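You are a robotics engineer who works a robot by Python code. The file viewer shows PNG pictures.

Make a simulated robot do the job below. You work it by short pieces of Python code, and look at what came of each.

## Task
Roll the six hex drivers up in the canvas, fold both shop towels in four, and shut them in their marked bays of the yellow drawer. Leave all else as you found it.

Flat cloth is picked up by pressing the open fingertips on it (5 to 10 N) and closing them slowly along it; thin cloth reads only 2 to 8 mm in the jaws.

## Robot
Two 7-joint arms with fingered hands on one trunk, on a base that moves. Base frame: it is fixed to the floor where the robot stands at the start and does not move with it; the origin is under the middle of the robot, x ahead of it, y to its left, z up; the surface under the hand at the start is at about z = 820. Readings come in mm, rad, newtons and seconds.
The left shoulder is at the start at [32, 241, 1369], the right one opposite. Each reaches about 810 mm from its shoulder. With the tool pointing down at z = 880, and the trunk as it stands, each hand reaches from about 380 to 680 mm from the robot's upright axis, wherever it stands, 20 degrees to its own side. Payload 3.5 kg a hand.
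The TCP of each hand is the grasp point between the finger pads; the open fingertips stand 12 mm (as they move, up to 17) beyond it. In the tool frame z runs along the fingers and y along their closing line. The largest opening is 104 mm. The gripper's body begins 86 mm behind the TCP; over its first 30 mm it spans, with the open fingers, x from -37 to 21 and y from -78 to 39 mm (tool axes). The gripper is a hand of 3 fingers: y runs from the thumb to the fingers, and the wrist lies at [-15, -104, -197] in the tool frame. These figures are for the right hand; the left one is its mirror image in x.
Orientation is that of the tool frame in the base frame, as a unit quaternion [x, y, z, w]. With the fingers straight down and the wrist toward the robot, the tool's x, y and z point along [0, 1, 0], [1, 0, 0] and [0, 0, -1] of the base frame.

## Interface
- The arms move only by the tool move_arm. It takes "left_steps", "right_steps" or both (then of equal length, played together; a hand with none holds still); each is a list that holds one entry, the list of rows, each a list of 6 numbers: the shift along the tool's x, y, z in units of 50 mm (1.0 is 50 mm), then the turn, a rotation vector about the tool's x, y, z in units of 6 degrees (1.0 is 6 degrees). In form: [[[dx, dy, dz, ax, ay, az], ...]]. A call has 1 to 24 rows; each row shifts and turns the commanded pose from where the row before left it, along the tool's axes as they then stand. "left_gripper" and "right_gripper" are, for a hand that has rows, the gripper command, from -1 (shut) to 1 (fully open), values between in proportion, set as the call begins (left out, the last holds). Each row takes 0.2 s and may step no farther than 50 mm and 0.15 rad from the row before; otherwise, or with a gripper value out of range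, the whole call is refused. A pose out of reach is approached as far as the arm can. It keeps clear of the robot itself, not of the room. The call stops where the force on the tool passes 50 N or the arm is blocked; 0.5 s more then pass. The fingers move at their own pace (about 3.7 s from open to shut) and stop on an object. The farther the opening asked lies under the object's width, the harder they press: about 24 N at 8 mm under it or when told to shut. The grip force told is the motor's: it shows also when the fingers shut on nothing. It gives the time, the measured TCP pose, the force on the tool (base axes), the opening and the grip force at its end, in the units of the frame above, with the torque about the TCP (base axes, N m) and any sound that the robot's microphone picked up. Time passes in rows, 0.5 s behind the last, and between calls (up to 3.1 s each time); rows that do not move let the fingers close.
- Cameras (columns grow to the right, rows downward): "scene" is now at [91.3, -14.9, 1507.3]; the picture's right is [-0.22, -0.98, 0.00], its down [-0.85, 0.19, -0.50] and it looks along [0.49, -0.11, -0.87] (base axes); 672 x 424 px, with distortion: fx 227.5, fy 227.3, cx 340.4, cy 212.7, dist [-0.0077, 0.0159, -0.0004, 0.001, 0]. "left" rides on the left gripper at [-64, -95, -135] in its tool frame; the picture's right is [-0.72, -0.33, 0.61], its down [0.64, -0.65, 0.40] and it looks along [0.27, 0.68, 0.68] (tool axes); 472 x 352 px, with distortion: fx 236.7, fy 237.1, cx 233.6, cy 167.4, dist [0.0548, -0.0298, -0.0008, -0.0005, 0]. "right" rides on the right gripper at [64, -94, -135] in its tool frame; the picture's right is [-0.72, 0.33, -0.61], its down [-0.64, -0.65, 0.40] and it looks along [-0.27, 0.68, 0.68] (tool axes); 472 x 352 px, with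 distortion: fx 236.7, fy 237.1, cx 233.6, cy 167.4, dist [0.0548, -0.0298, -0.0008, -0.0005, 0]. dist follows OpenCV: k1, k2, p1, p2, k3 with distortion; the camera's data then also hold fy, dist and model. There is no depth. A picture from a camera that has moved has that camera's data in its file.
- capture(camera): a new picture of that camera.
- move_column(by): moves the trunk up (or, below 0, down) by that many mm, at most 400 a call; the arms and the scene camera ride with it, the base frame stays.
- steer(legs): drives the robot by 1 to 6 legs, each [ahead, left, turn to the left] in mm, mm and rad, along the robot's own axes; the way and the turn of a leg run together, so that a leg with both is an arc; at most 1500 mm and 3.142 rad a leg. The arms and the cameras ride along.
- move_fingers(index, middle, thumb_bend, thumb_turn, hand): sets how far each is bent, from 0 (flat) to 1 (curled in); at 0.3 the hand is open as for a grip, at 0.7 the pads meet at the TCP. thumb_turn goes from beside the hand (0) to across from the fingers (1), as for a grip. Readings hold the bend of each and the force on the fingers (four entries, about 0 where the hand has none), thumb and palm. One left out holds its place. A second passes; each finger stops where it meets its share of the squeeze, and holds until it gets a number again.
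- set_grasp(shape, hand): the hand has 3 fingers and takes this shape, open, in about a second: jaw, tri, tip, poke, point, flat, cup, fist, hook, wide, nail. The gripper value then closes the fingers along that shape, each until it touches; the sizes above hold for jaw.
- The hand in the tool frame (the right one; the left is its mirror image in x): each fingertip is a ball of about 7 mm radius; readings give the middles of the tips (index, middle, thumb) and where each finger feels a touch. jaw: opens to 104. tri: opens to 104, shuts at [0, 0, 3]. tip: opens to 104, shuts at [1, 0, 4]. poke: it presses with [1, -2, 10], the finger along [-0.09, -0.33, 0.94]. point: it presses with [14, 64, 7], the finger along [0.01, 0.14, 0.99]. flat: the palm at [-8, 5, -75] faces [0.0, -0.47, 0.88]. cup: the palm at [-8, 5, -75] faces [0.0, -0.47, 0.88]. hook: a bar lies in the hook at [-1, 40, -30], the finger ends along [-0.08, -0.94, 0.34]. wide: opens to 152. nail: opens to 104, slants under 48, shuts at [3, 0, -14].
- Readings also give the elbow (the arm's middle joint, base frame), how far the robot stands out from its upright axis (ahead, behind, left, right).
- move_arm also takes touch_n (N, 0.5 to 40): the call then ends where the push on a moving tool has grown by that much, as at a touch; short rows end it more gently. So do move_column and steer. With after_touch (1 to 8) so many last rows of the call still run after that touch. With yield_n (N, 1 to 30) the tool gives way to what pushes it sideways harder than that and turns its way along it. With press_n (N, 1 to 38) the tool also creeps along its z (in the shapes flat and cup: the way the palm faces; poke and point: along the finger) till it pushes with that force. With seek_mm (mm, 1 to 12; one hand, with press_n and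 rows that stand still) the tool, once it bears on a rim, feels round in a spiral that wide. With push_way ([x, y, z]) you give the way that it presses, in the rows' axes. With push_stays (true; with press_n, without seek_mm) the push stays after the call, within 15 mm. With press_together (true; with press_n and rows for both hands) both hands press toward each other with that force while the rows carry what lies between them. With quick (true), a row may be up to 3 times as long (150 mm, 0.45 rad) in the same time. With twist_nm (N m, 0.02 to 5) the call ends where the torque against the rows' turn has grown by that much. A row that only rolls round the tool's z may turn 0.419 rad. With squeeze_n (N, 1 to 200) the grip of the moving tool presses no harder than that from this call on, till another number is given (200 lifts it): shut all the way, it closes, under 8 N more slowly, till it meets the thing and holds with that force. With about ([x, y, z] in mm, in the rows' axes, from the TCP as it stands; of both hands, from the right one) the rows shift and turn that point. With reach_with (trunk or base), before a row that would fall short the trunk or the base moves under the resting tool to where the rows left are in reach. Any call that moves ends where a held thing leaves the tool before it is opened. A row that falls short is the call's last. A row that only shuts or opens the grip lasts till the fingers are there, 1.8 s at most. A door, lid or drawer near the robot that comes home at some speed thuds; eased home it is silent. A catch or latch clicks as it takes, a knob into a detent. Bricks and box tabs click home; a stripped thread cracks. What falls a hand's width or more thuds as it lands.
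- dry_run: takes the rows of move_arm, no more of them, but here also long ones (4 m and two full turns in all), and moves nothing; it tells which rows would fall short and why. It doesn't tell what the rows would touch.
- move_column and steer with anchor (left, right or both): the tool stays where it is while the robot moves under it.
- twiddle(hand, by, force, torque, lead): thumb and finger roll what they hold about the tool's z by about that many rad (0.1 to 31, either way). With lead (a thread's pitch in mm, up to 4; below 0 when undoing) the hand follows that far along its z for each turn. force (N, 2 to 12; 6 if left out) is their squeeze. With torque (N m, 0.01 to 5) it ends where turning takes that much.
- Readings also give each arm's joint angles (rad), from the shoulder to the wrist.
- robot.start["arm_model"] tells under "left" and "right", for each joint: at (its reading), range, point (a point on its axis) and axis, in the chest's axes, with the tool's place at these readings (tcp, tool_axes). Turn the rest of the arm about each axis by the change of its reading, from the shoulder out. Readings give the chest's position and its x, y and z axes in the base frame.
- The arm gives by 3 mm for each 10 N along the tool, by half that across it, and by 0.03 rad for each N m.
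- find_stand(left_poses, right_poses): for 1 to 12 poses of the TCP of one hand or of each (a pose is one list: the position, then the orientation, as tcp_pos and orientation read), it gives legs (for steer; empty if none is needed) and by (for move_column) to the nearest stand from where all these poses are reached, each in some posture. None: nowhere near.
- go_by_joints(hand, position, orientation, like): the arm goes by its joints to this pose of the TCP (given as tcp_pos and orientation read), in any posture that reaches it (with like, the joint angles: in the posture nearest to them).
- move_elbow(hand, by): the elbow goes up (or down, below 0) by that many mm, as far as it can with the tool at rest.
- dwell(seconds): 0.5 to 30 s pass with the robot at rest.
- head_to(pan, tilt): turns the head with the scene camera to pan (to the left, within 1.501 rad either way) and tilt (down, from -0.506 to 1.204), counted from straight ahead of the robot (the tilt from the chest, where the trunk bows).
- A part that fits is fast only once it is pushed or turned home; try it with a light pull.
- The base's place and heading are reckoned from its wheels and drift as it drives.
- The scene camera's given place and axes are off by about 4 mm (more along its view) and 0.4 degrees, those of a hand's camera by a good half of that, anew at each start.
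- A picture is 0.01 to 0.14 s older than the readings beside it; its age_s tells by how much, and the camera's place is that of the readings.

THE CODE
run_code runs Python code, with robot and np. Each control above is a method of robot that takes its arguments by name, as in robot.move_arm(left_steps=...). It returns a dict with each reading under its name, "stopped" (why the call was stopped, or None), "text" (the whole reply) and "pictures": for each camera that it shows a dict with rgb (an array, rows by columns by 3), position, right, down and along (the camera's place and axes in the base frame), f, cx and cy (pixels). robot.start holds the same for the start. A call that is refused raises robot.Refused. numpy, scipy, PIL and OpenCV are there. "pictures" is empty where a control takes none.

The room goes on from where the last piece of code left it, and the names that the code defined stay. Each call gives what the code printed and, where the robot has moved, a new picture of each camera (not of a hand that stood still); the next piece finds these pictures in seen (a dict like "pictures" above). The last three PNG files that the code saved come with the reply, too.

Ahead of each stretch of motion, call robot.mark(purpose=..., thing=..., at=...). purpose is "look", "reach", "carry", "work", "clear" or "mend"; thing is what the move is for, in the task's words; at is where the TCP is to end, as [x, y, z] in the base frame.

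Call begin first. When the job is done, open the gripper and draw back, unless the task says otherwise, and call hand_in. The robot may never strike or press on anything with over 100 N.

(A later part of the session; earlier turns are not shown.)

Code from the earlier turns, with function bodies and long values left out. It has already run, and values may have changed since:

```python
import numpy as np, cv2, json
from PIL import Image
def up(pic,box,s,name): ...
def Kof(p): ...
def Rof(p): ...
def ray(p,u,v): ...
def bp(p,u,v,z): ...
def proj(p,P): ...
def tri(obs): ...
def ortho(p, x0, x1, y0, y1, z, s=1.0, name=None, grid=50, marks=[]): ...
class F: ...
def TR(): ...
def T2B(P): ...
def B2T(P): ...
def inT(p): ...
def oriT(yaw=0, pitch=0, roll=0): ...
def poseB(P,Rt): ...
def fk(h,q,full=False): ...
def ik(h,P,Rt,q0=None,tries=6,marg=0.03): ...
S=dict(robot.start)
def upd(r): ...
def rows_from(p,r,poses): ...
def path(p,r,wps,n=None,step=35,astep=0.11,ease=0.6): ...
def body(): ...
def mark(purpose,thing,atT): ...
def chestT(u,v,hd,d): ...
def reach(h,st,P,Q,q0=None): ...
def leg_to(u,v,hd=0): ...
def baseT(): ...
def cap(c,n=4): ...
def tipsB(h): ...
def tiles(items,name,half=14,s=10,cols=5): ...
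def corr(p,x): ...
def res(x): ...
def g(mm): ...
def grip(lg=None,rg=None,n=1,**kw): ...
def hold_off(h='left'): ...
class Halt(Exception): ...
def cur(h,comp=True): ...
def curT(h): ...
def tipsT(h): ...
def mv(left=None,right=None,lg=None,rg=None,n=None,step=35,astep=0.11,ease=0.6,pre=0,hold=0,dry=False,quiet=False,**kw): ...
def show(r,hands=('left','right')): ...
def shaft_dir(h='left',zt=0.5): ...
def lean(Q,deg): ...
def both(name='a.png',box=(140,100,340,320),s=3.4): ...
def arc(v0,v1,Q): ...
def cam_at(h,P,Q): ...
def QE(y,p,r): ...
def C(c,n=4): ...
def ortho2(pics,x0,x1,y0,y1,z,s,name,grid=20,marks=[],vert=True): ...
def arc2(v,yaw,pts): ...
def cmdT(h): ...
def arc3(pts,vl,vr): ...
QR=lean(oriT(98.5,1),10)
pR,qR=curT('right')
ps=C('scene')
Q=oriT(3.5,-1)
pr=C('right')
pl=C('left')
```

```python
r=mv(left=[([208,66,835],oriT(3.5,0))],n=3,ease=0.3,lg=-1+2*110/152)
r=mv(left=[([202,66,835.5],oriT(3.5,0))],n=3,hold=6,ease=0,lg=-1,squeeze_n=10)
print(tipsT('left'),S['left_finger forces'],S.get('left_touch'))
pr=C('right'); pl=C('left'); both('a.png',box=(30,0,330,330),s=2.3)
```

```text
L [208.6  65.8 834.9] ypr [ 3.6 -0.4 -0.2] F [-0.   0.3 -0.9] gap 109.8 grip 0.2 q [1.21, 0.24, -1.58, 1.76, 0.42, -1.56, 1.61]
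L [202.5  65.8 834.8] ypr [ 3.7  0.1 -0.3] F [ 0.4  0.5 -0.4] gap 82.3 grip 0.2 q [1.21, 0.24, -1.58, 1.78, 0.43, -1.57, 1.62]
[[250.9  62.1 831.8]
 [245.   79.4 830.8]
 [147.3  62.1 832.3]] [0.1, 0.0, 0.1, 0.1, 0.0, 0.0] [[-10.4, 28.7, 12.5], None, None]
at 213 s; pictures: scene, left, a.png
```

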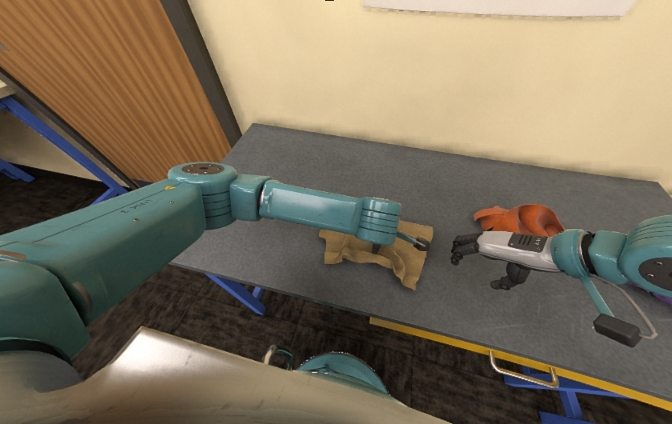

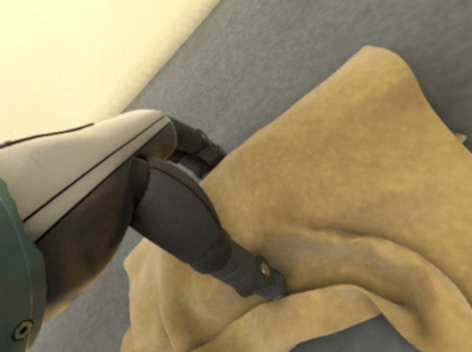

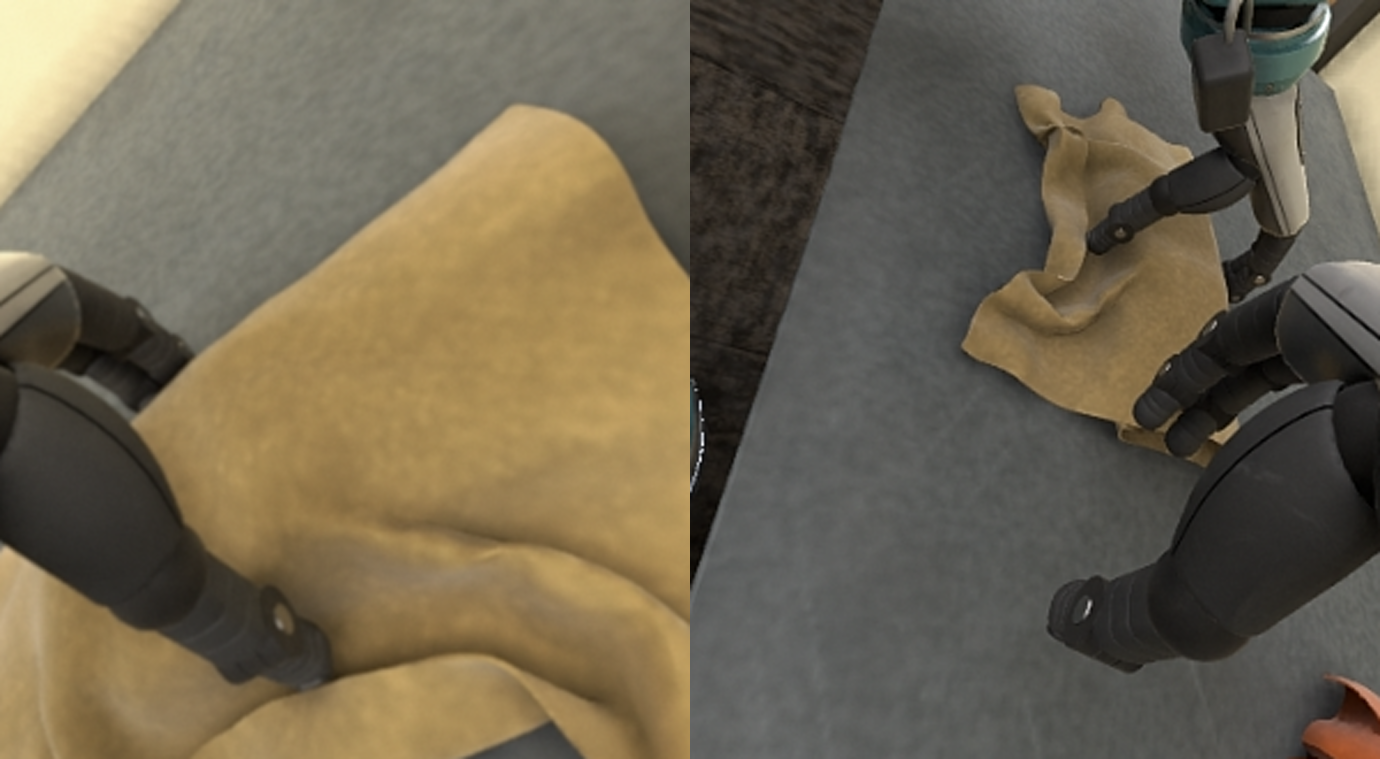

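```python
r=grip(lg=-1,n=4,squeeze_n=10)
print(tipsT('left'),S['left_finger forces'],S.get('left_touch'),S['left_bend'])
pr=C('right'); pl=C('left'); both('a.png',box=(30,0,330,330),s=2.3)
```

```text
L [202.1  65.7 835.2] ypr [ 3.7  0.1 -0.2] F [-0.7  0.2 -0.5] gap 82.7 grip 10.1 q [1.21, 0.24, -1.58, 1.78, 0.43, -1.57, 1.62]
[[247.   62.4 831.5]
 [245.2  79.1 831.2]
 [149.5  63.2 832.7]] [0.0, 0.0, 0.0, 0.0, 0.0, 0.0] [[-10.4, 28.7, 12.5], None, None] [0.41, 0.41, 0.36, 0.98]
at 215 s; pictures: scene, a.png
```

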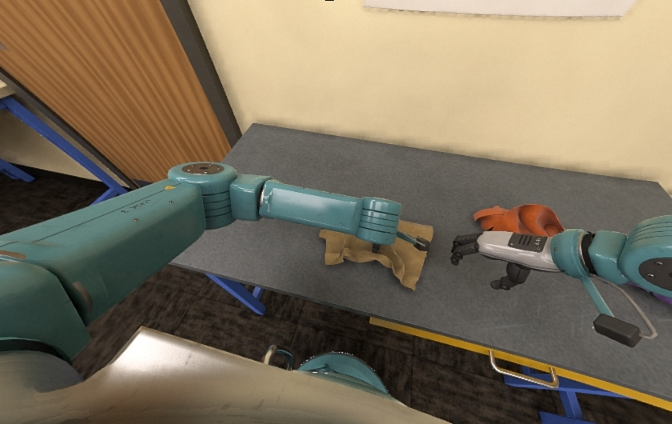

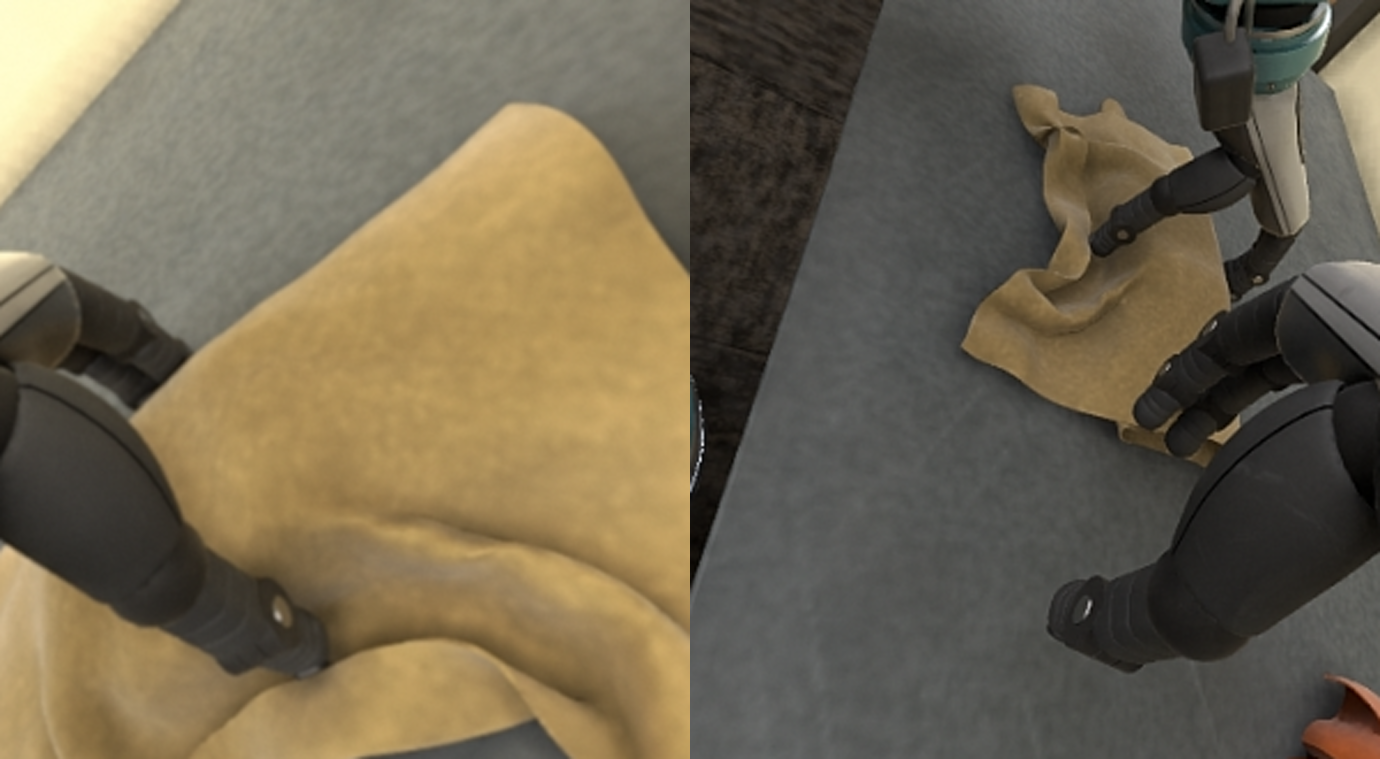

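```python
S.pop('left_touch',None); S.pop('right_touch',None)
mark('work','canvas roll',[215,66,915])
r=mv(left=[([207,66,866],oriT(3,0))],n=6,ease=0.6)
print(S['left_fingertips'])
pr=C('right'); pl=C('left'); both('a.png',box=(30,0,330,330),s=2.3)
```

```text
L [206.9  66.4 866.2] ypr [ 2.7 -0.1  0.3] F [-1.1  0.6 -2.5] gap 82.3 grip 10.1 q [1.27, 0.25, -1.55, 1.82, 0.49, -1.61, 1.59]
[[-6.2, 43.6, 3.6], [10.5, 43.8, 3.9], [-1.4, -50.9, 4.0]]
at 217 s; pictures: scene, left, a.png
```

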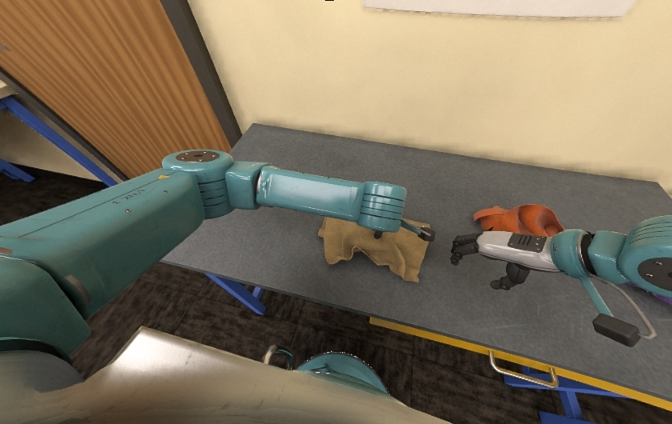

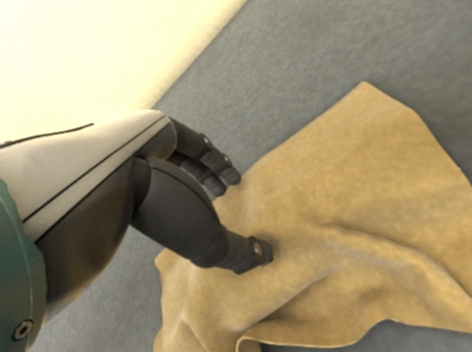

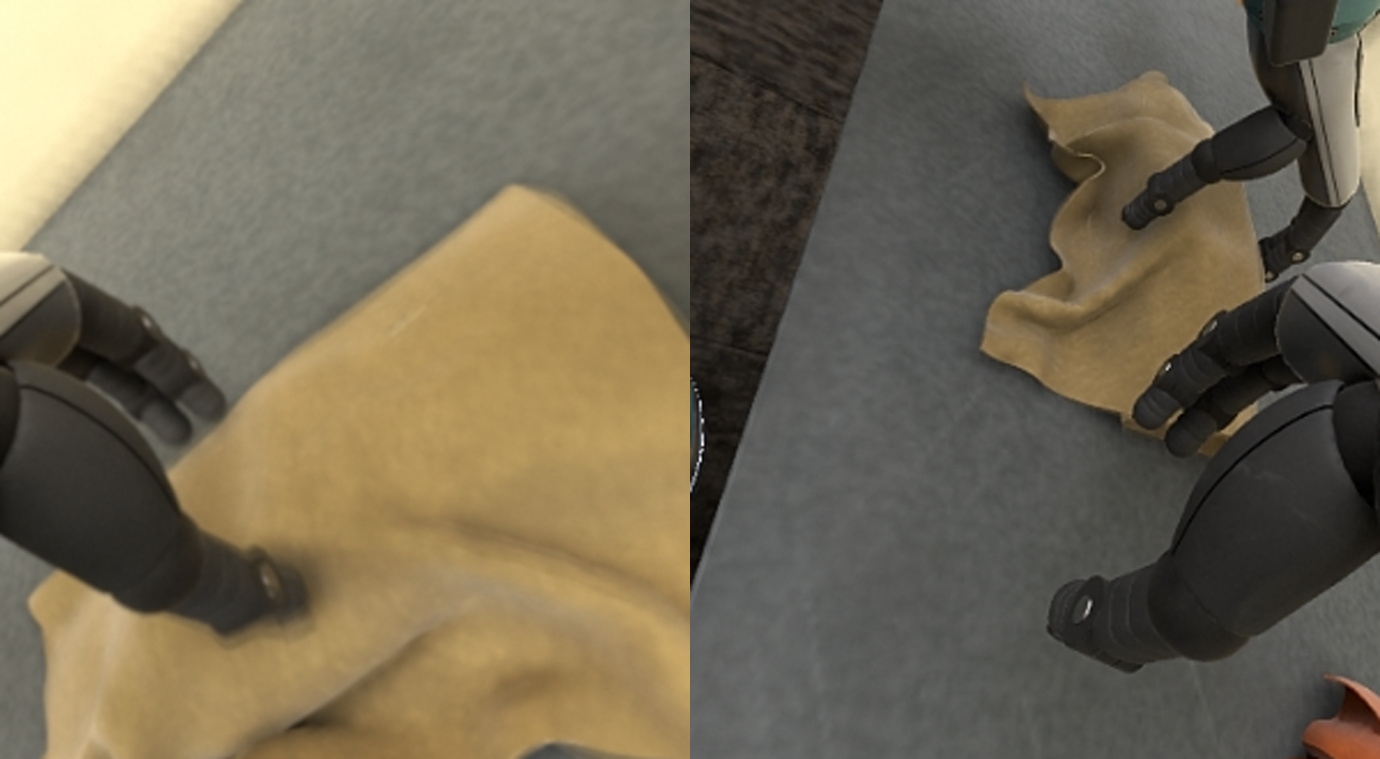

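```python
r=grip(lg=-1+2*100/152,n=1)
print(S['left_fingertips'])
pr=C('right'); pl=C('left'); ps=C('scene'); both('a.png',box=(30,0,330,330),s=2.3); ortho2([pl,ps],60,320,-110,240,831,2.6,'b.png',marks=tipsT('left'))
```

```text
L [206.9  66.4 866. ] ypr [ 2.7 -0.1  0.3] F [ 0.3 -0.3  0. ] gap 96.6 grip 0.1 q [1.27, 0.25, -1.55, 1.82, 0.49, -1.61, 1.59]
[[-4.5, 53.1, 5.5], [10.8, 57.5, 4.2], [-0.6, -58.1, 1.7]]
at 221 s; pictures: scene, left, a.png, b.png
```

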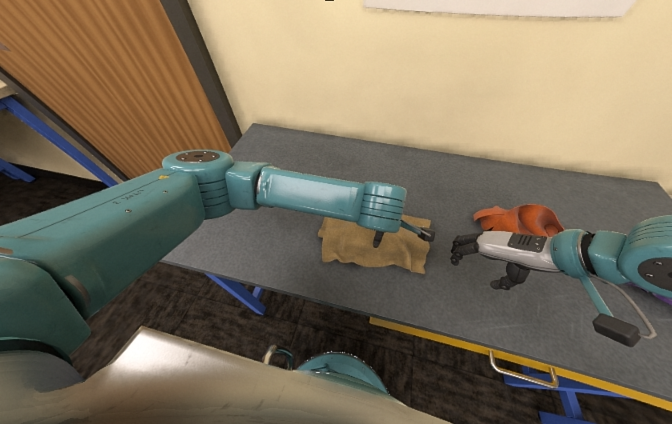

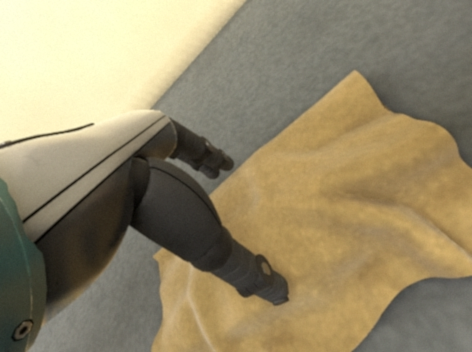

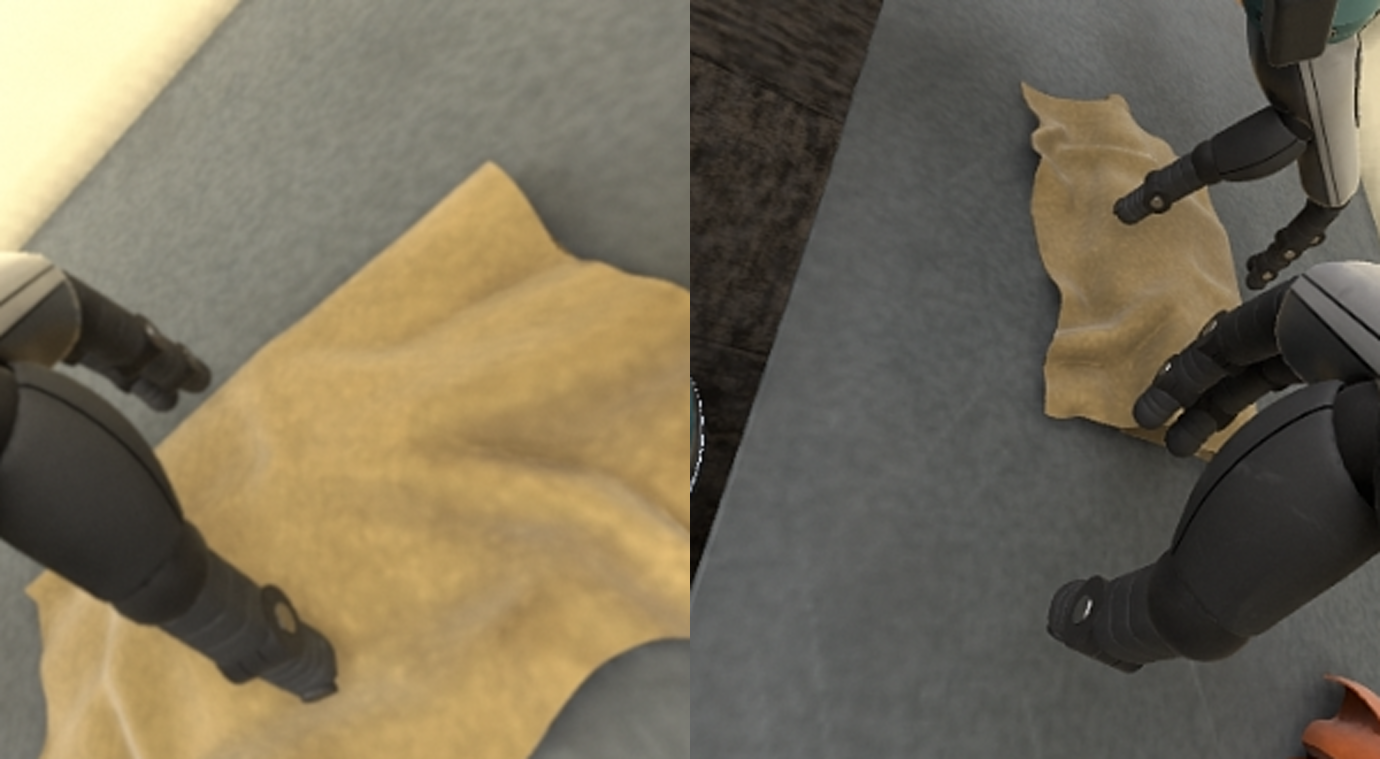

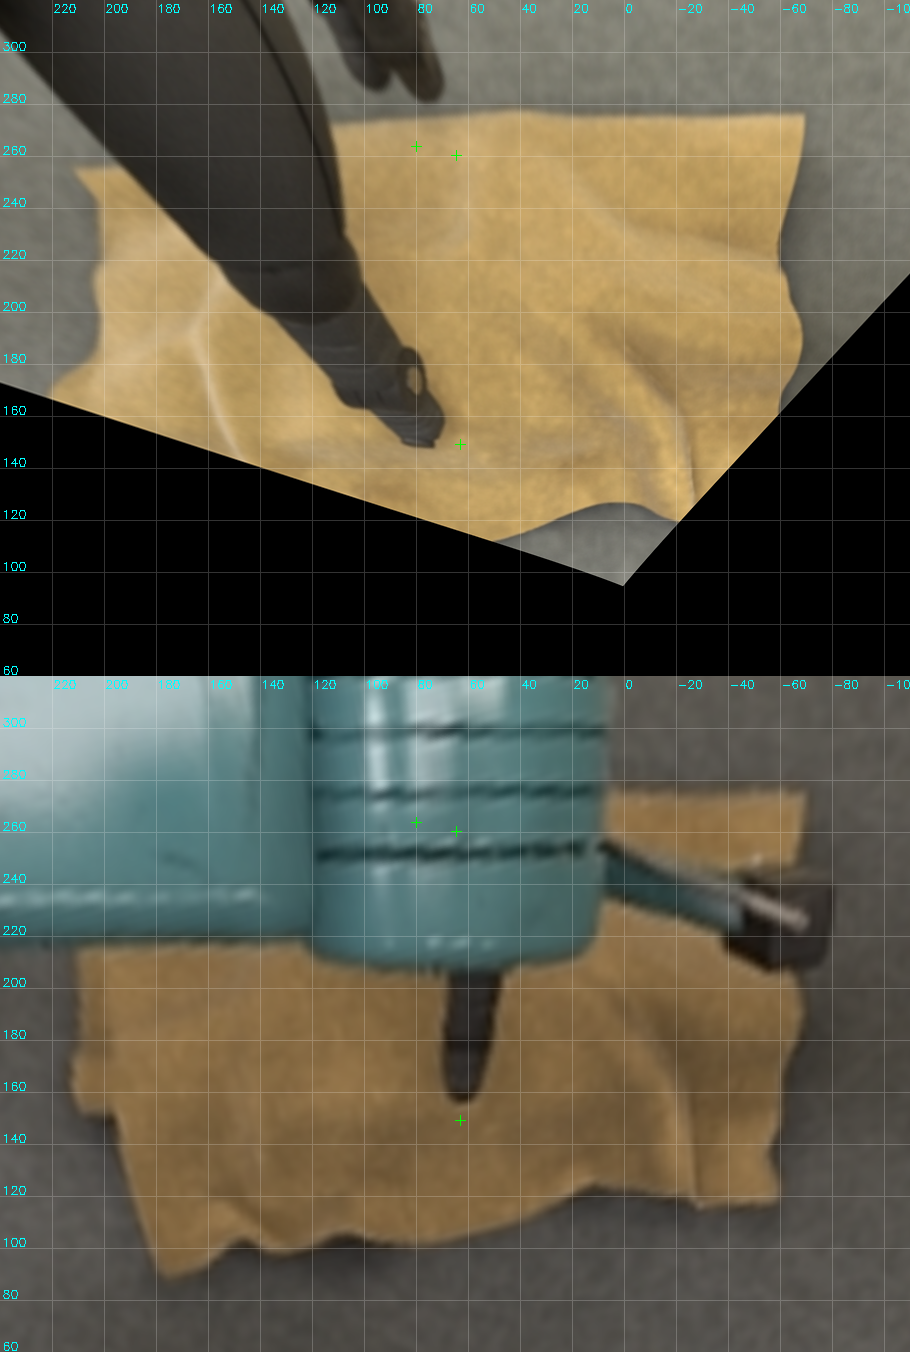

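```python
def sweep(pics,x0,x1,y0,y1,zs,s=1.0,sig=5,hp=3):
    sc=[]
    for z in zs:
        I=[]
        for p in pics:
            im=ortho(p,x0,x1,y0,y1,z,s,None,grid=0).astype(np.float32)
            gray=np.log(im.mean(2)+5); m=(im.sum(2)>0).astype(np.float32)
            d=cv2.GaussianBlur(gray,(0,0),1.0)-cv2.GaussianBlur(gray,(0,0),hp*s*2)
            I.append((d,m))
        t=0
        for i in range(len(I)):
            for j in range(i):
                a,b=I[i][0],I[j][0]; G=lambda x:cv2.GaussianBlur(x,(0,0),sig*s)
                t=t+G(a*b)/np.sqrt(G(a*a)*G(b*b)+1e-9)*I[i][1]*I[j][1]
        sc.append(t)
    sc=np.array(sc); return np.array(zs)[sc.argmax(0)],sc.max(0)
pl=C('left',8); pr=C('right',8)
H,sc=sweep([pl,pr],80,300,-100,230,np.arange(818,872,1.5),1.0,5)
im=cv2.applyColorMap(np.clip((H-818)/54*255,0,255).astype(np.uint8),cv2.COLORMAP_JET)[:,:,::-1].copy(); im[sc<0.4]=0
im=cv2.resize(im,None,fx=3,fy=3,interpolation=cv2.INTER_NEAREST); Image.fromarray(im).save('a.png')
for u in range(130,280,8): print(u,[(int(H[300-u,230-v]),round(float(sc[300-u,230-v]),1)) for v in(60,45,30)])
```

```text
130 [(818, 0.5), (821, 0.6), (824, 0.8)]
138 [(858, 0.8), (827, 0.6), (828, 0.5)]
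146 [(858, 0.9), (834, 0.8), (830, 0.5)]
154 [(858, 0.9), (860, 0.7), (845, 0.7)]
162 [(858, 0.5), (869, 0.8), (845, 0.7)]
170 [(842, 0.4), (846, 0.8), (839, 0.5)]
178 [(870, 0.4), (849, 0.6), (836, 0.3)]
186 [(870, 0.5), (824, 0.5), (861, 0.5)]
194 [(851, 0.4), (855, 0.5), (858, 0.6)]
202 [(855, 0.9), (857, 0.8), (855, 0.5)]
210 [(854, 0.9), (857, 0.9), (854, 0.3)]
218 [(852, 0.7), (855, 0.8), (870, 0.4)]
226 [(852, 0.7), (869, 0.4), (866, 0.4)]
234 [(855, 0.7), (858, 0.4), (818, 0.1)]
242 [(851, 0.8), (855, 0.4), (825, 0.2)]
250 [(846, 0.8), (837, 0.3), (818, 0.2)]
258 [(858, 0.8), (863, 0.4), (870, 0.3)]
266 [(858, 0.5), (849, 0.3), (867, 0.5)]
274 [(836, 0.2), (843, 0.3), (864, 0.4)]
at 221 s; pictures: a.png
```

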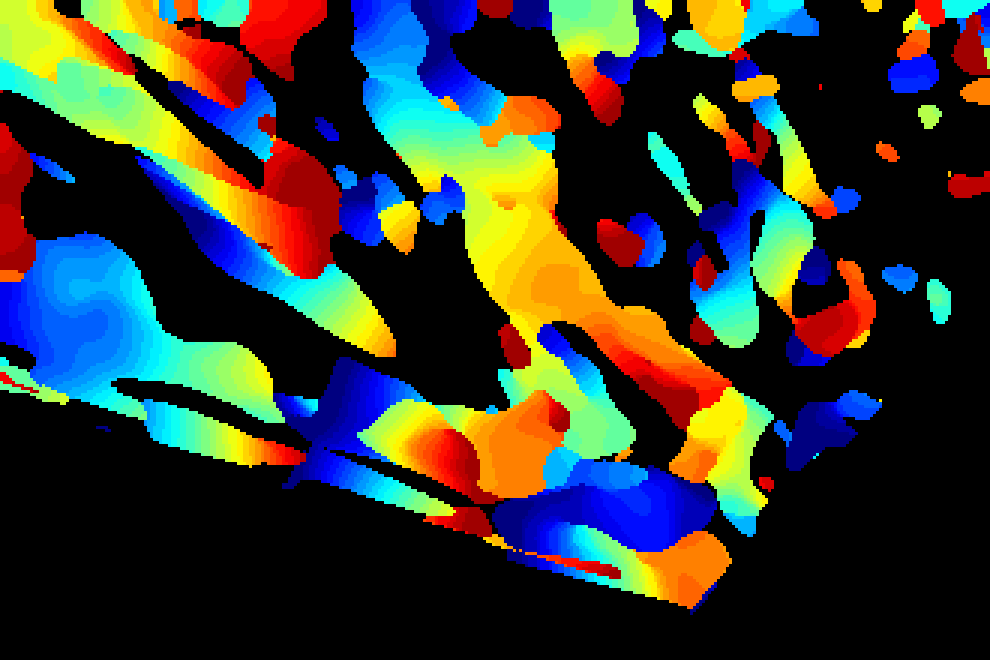

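```python
def gw(mm): return float(-1+2*mm/152)
Q=oriT(3,-1)
mark('mend','canvas roll',[186,66,834])
r=mv(left=[([213,66,858],Q)],n=2,hold=2,ease=0,lg=gw(134),quiet=True)
r=mv(left=[([213,66,828],Q)],n=3,ease=0.3); print(tipsT('left'))
r=mv(left=[([202,66,832.5],oriT(3,-0.5))],n=3,hold=0,ease=0,lg=gw(110),squeeze_n=12); print(tipsT('left'))
r=mv(left=[([192,66,834.5],oriT(3,0))],n=3,hold=1,ease=0,lg=gw(86),squeeze_n=12); print(tipsT('left'))
pr=C('right',1); pl=C('left',1); both('a.png',box=(30,0,330,330),s=2.3)
```

```text
L [212.5  65.7 828.6] ypr [ 3.2 -1.   0.1] F [-1.3  0.2  1.5] gap 133.1 grip 0.0 q [1.2, 0.23, -1.59, 1.74, 0.4, -1.53, 1.61]
[[285.9  64.1 835.8]
 [286.   81.1 835.7]
 [138.   62.2 834.2]]
L [202.9  65.9 832.6] ypr [ 3.2 -0.6  0. ] F [-0.5 -0.2  0.9] gap 104.6 grip 7.0 q [1.22, 0.24, -1.61, 1.78, 0.42, -1.56, 1.63]
[[257.3  62.2 829.7]
 [259.1  79.6 830.3]
 [152.2  63.4 829.9]]
L [191.9  66.5 833.4] ypr [ 3.2  0.1 -0.1] F [-0.3  0.3 -2.1] gap 84.0 grip 2.4 q [1.21, 0.25, -1.6, 1.82, 0.42, -1.59, 1.64]
[[239.6  63.3 829.7]
 [241.5  79.9 829.2]
 [142.6  63.2 830.4]]
at 226 s; pictures: scene, left, a.png
```

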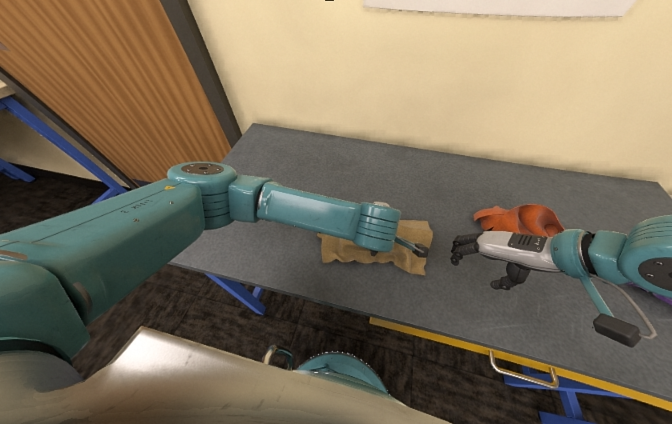

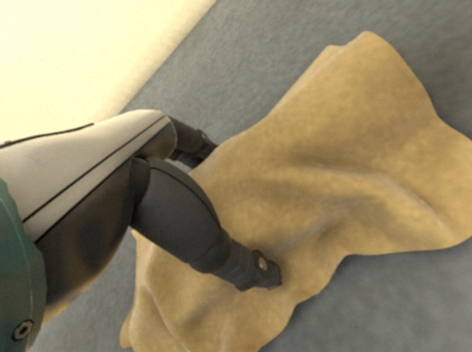

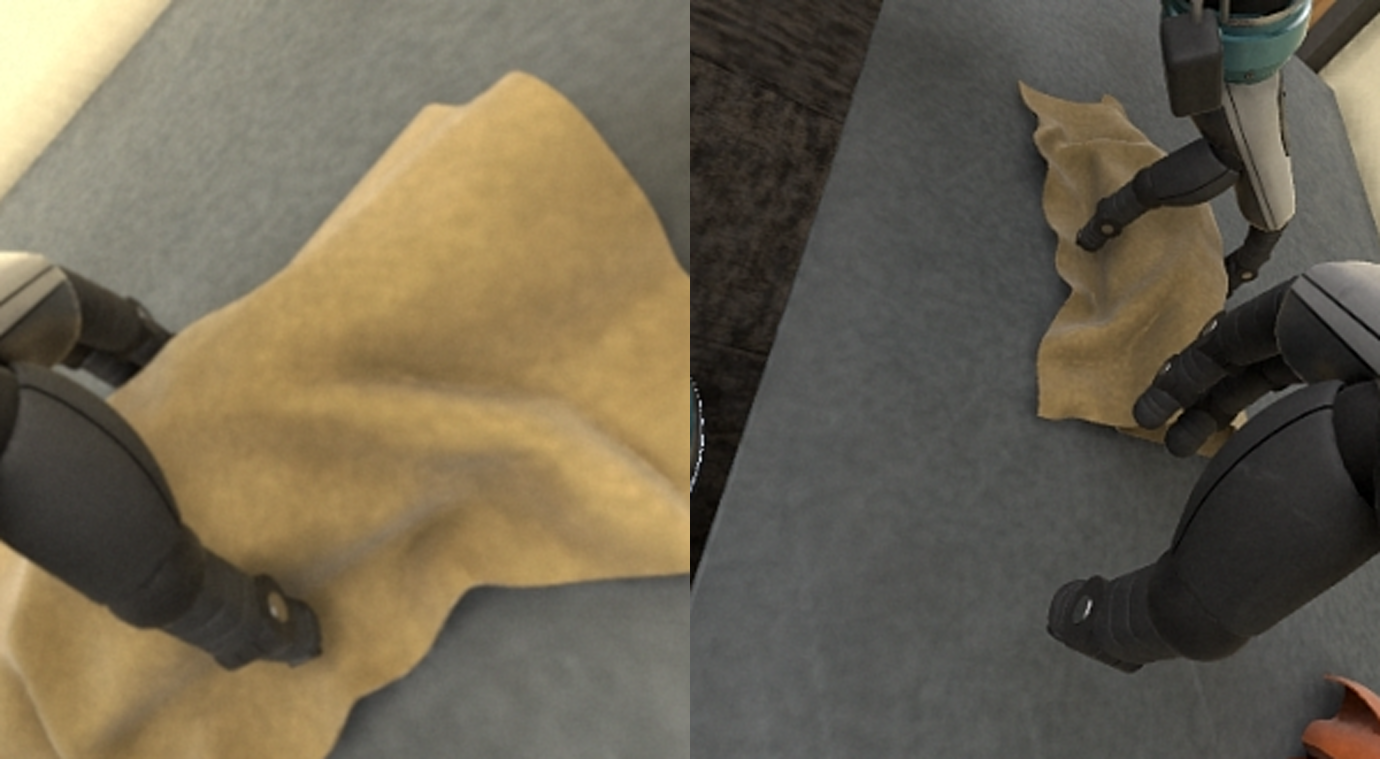

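```python
mark('clear','canvas roll',[192,70,890])
r=upd(robot.set_grasp(shape='jaw',hand='left'))
p,q=curT('left')
r=mv(left=[(p+[0,0,52],q)],n=2,ease=0,quiet=True)
mark('reach','canvas',[112,150,860])
QL,QR=oriT(-88),oriT(88)
r=mv(left=[([160,110,898],oriT(-35)),([112,152,868],QL)],right=[([130,-25,868],QR)],lg=g(40),rg=g(40))
ps=C('scene'); pr=C('right'); pl=C('left'); ortho2([pl,pr],70,220,-110,240,823,3.2,'b.png',marks=list(tipsT('left'))+list(tipsT('right'))); both('a.png',box=(60,30,330,352),s=2.5)
```

```text
L [112.5 151.7 867.4] ypr [-88.1  -0.4   0.3] F [ 0.3 -0.3 -0.3] gap 39.7 grip 0.0 q [1.49, 0.81, -1.78, 2.05, 1.49, -0.7, -0.37]
R [130.2 -25.1 867.5] ypr [87.8  0.   0.1] F [ 0.5 -0.1 -0.4] gap 40.3 grip 0.1 q [0.81, 0.68, -0.9, 1.98, 1.3, -1.26, -0.55]
at 231 s; pictures: scene, right, left, b.png, a.png
```

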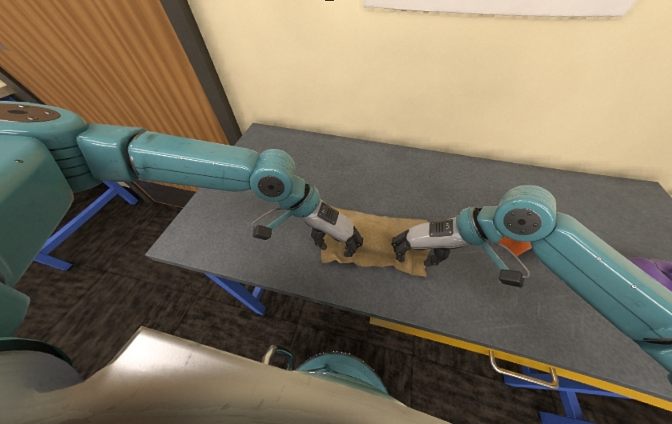

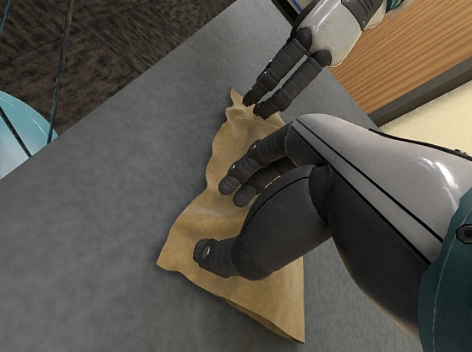

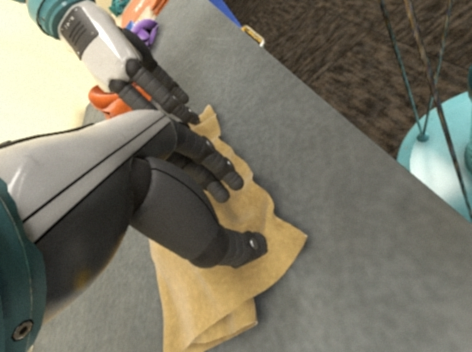

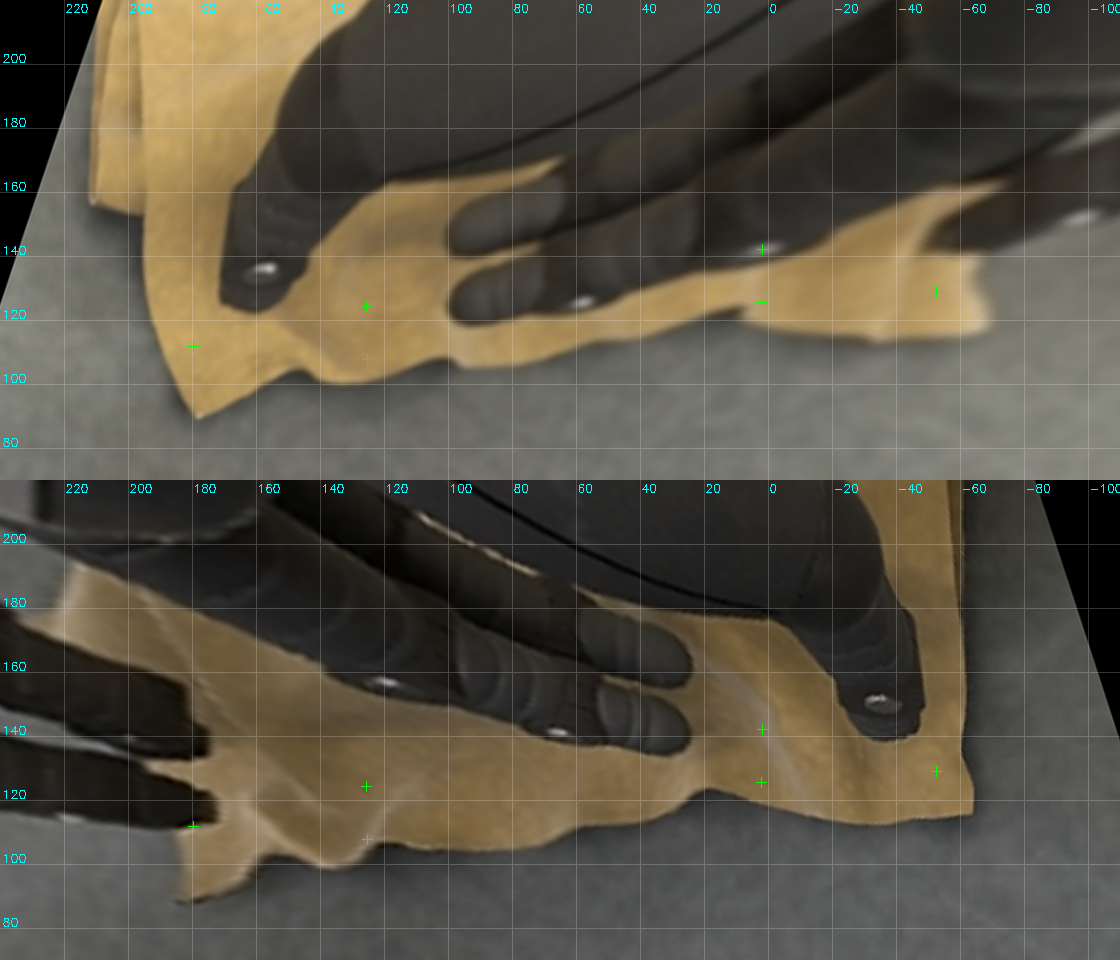

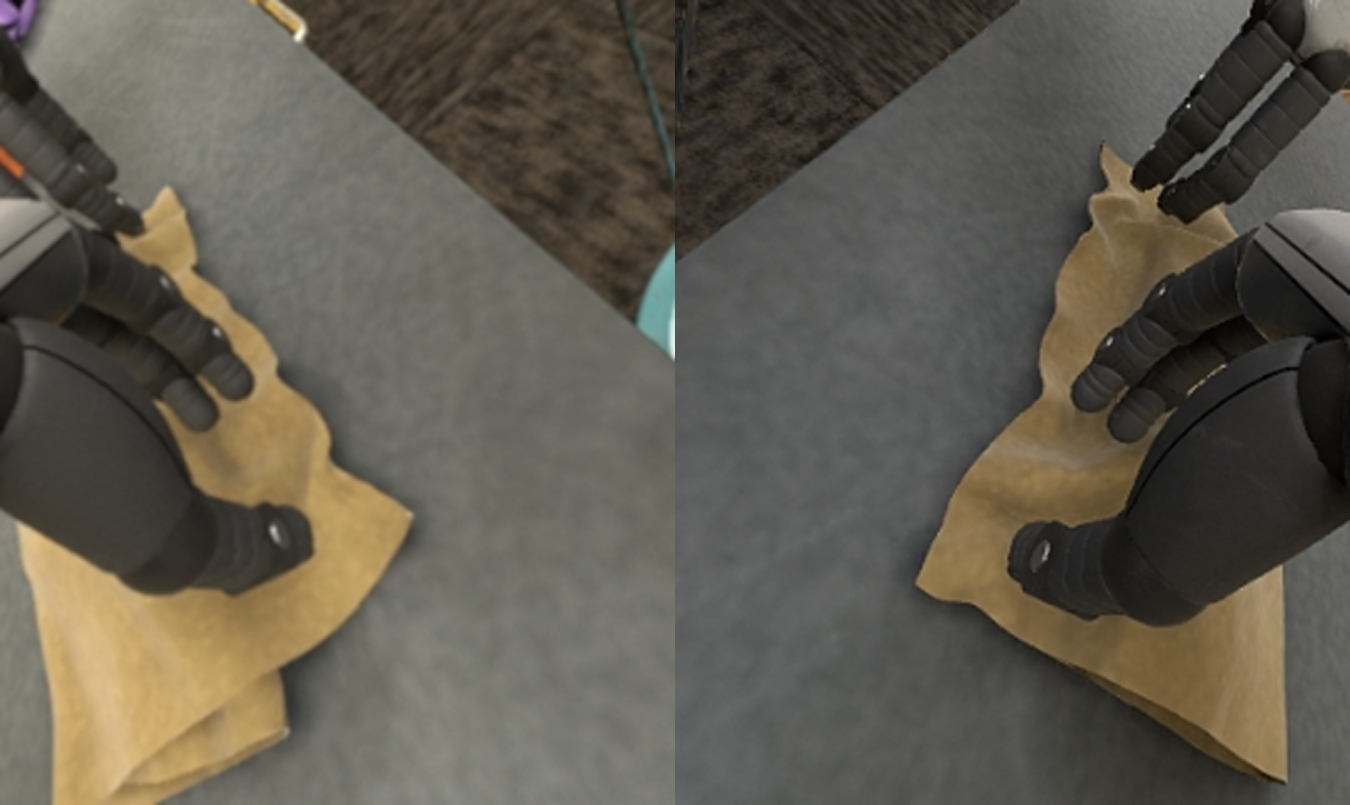

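```python
def pinch(L=None,Rr=None,inw=14,press=7,sq=16,zt=834,n=3):
    # L,Rr: (u,v,Q); the hand moves toward the fingers' side while closing, so the fingers stand still
    a={}; 
    if L: a['left']=[([L[0],L[1],zt],L[2])]
    if Rr: a['right']=[([Rr[0],Rr[1],zt],Rr[2])]
    mv(**a,n=n,ease=0.3,quiet=True)
    mv(**{h:[] for h in a},n=3,press_n=press,quiet=True)
    b={}
    for h in a:
        Q=a[h][0][1]; y=Q.apply([0,1,0]); y[2]=0; y/=np.linalg.norm(y)
        w=inw if np.isscalar(inw) else inw[h=='right']
        b[h]=[(cmdT(h)+y*w,Q)]
    r=mv(**b,n=6,ease=0,hold=4,press_n=press,squeeze_n=sq,**({'lg':-1} if L else {}),**({'rg':-1} if Rr else {}))
    for h in a: print(h,S[h+'_fingertips'])
    return r
QL,QR=oriT(-84,0.5),oriT(88,0.5)
mark('mend','canvas',[114,134,833])
r=pinch((113,148,QL),(129.5,-23,QR))
pr=C('right',2); pl=C('left',2); both('a.png',box=(140,130,320,320),s=3.8)
```

```text
L [114.8 133.3 834.5] ypr [-84.1   0.7   0.1] F [-0.5 -2.1  7.2] gap 0.0 grip 16.1 q [1.43, 0.73, -1.81, 1.99, 1.31, -0.65, -0.19]
R [129.9  -7.9 832.9] ypr [88.3  0.4  0. ] F [ 0.7  3.2 10. ] gap 0.0 grip 15.8 q [0.77, 0.62, -0.95, 1.9, 1.22, -1.21, -0.59]
left [[-9.0, 4.0, 5.9], [11.2, 6.2, 6.6], [0.1, -9.1, 4.7]]
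right [[9.7, 3.6, 4.2], [-11.3, 2.8, 5.4], [0.7, -9.7, 3.7]]
at 236 s; pictures: scene, right, left, a.png
```

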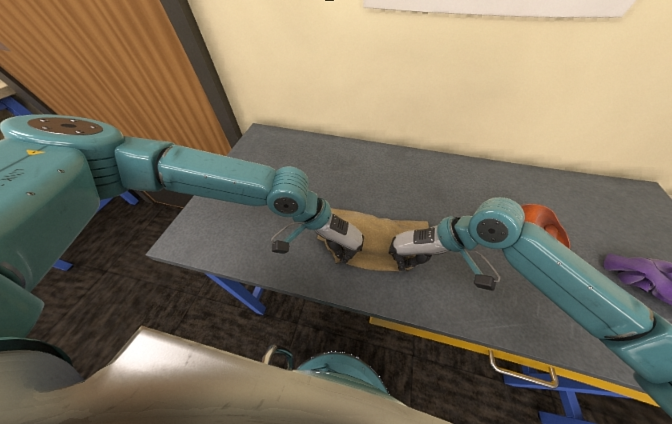

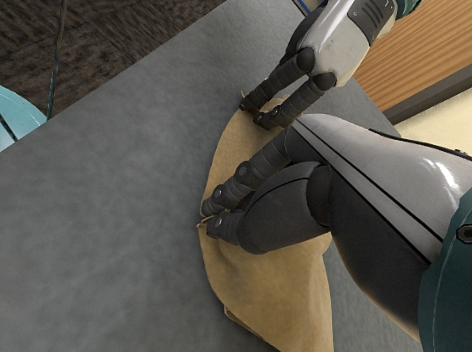

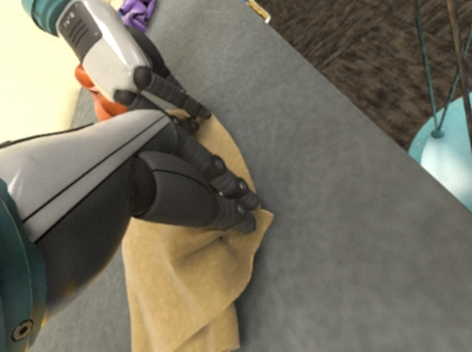

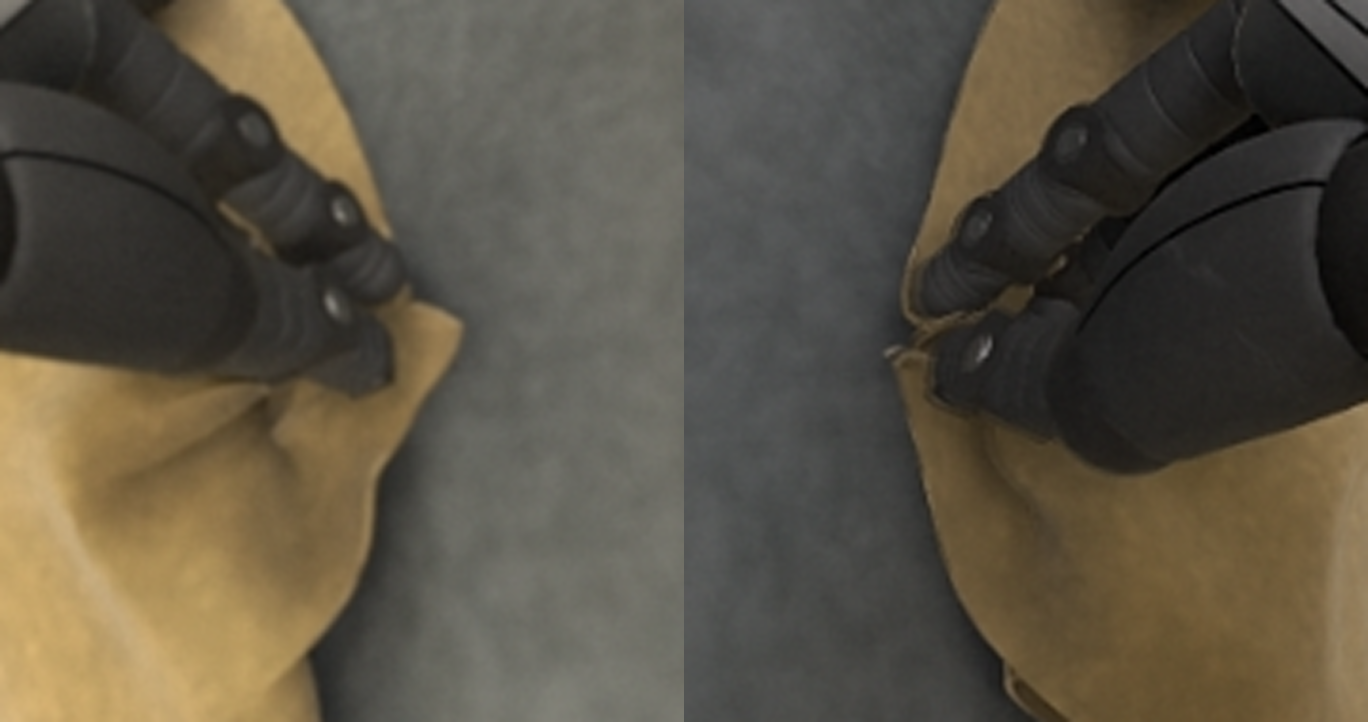

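```python
WL=[([112,134,862],QL),([122,138,945],oriT(-84,0,6))]; WR=[([124,-6,862],QR),([120,-2,945],oriT(86,0,-6))]
r=mv(left=WL,right=WR,n=8)
ps=C('scene'); pr=C('right'); pl=C('left'); both('a.png',box=(60,30,400,352),s=2.1); ortho2([ps],60,320,-110,240,831,2.6,'b.png')
```

```text
L [121.6 138.3 942.8] ypr [-83.8   0.5   5.7] F [ 0.1 -0.5 -1.6] gap 0.0 grip 16.4 q [1.64, 0.81, -1.7, 2.2, 1.38, -0.81, -0.08]
R [120.8  -1.8 944.7] ypr [86.   0.5 -5.8] F [-0.   1.7 -0.9] gap 0.0 grip 16.2 q [0.93, 0.64, -0.87, 2.19, 1.23, -1.39, -0.29]
at 239 s; pictures: scene, right, left, a.png, b.png
```

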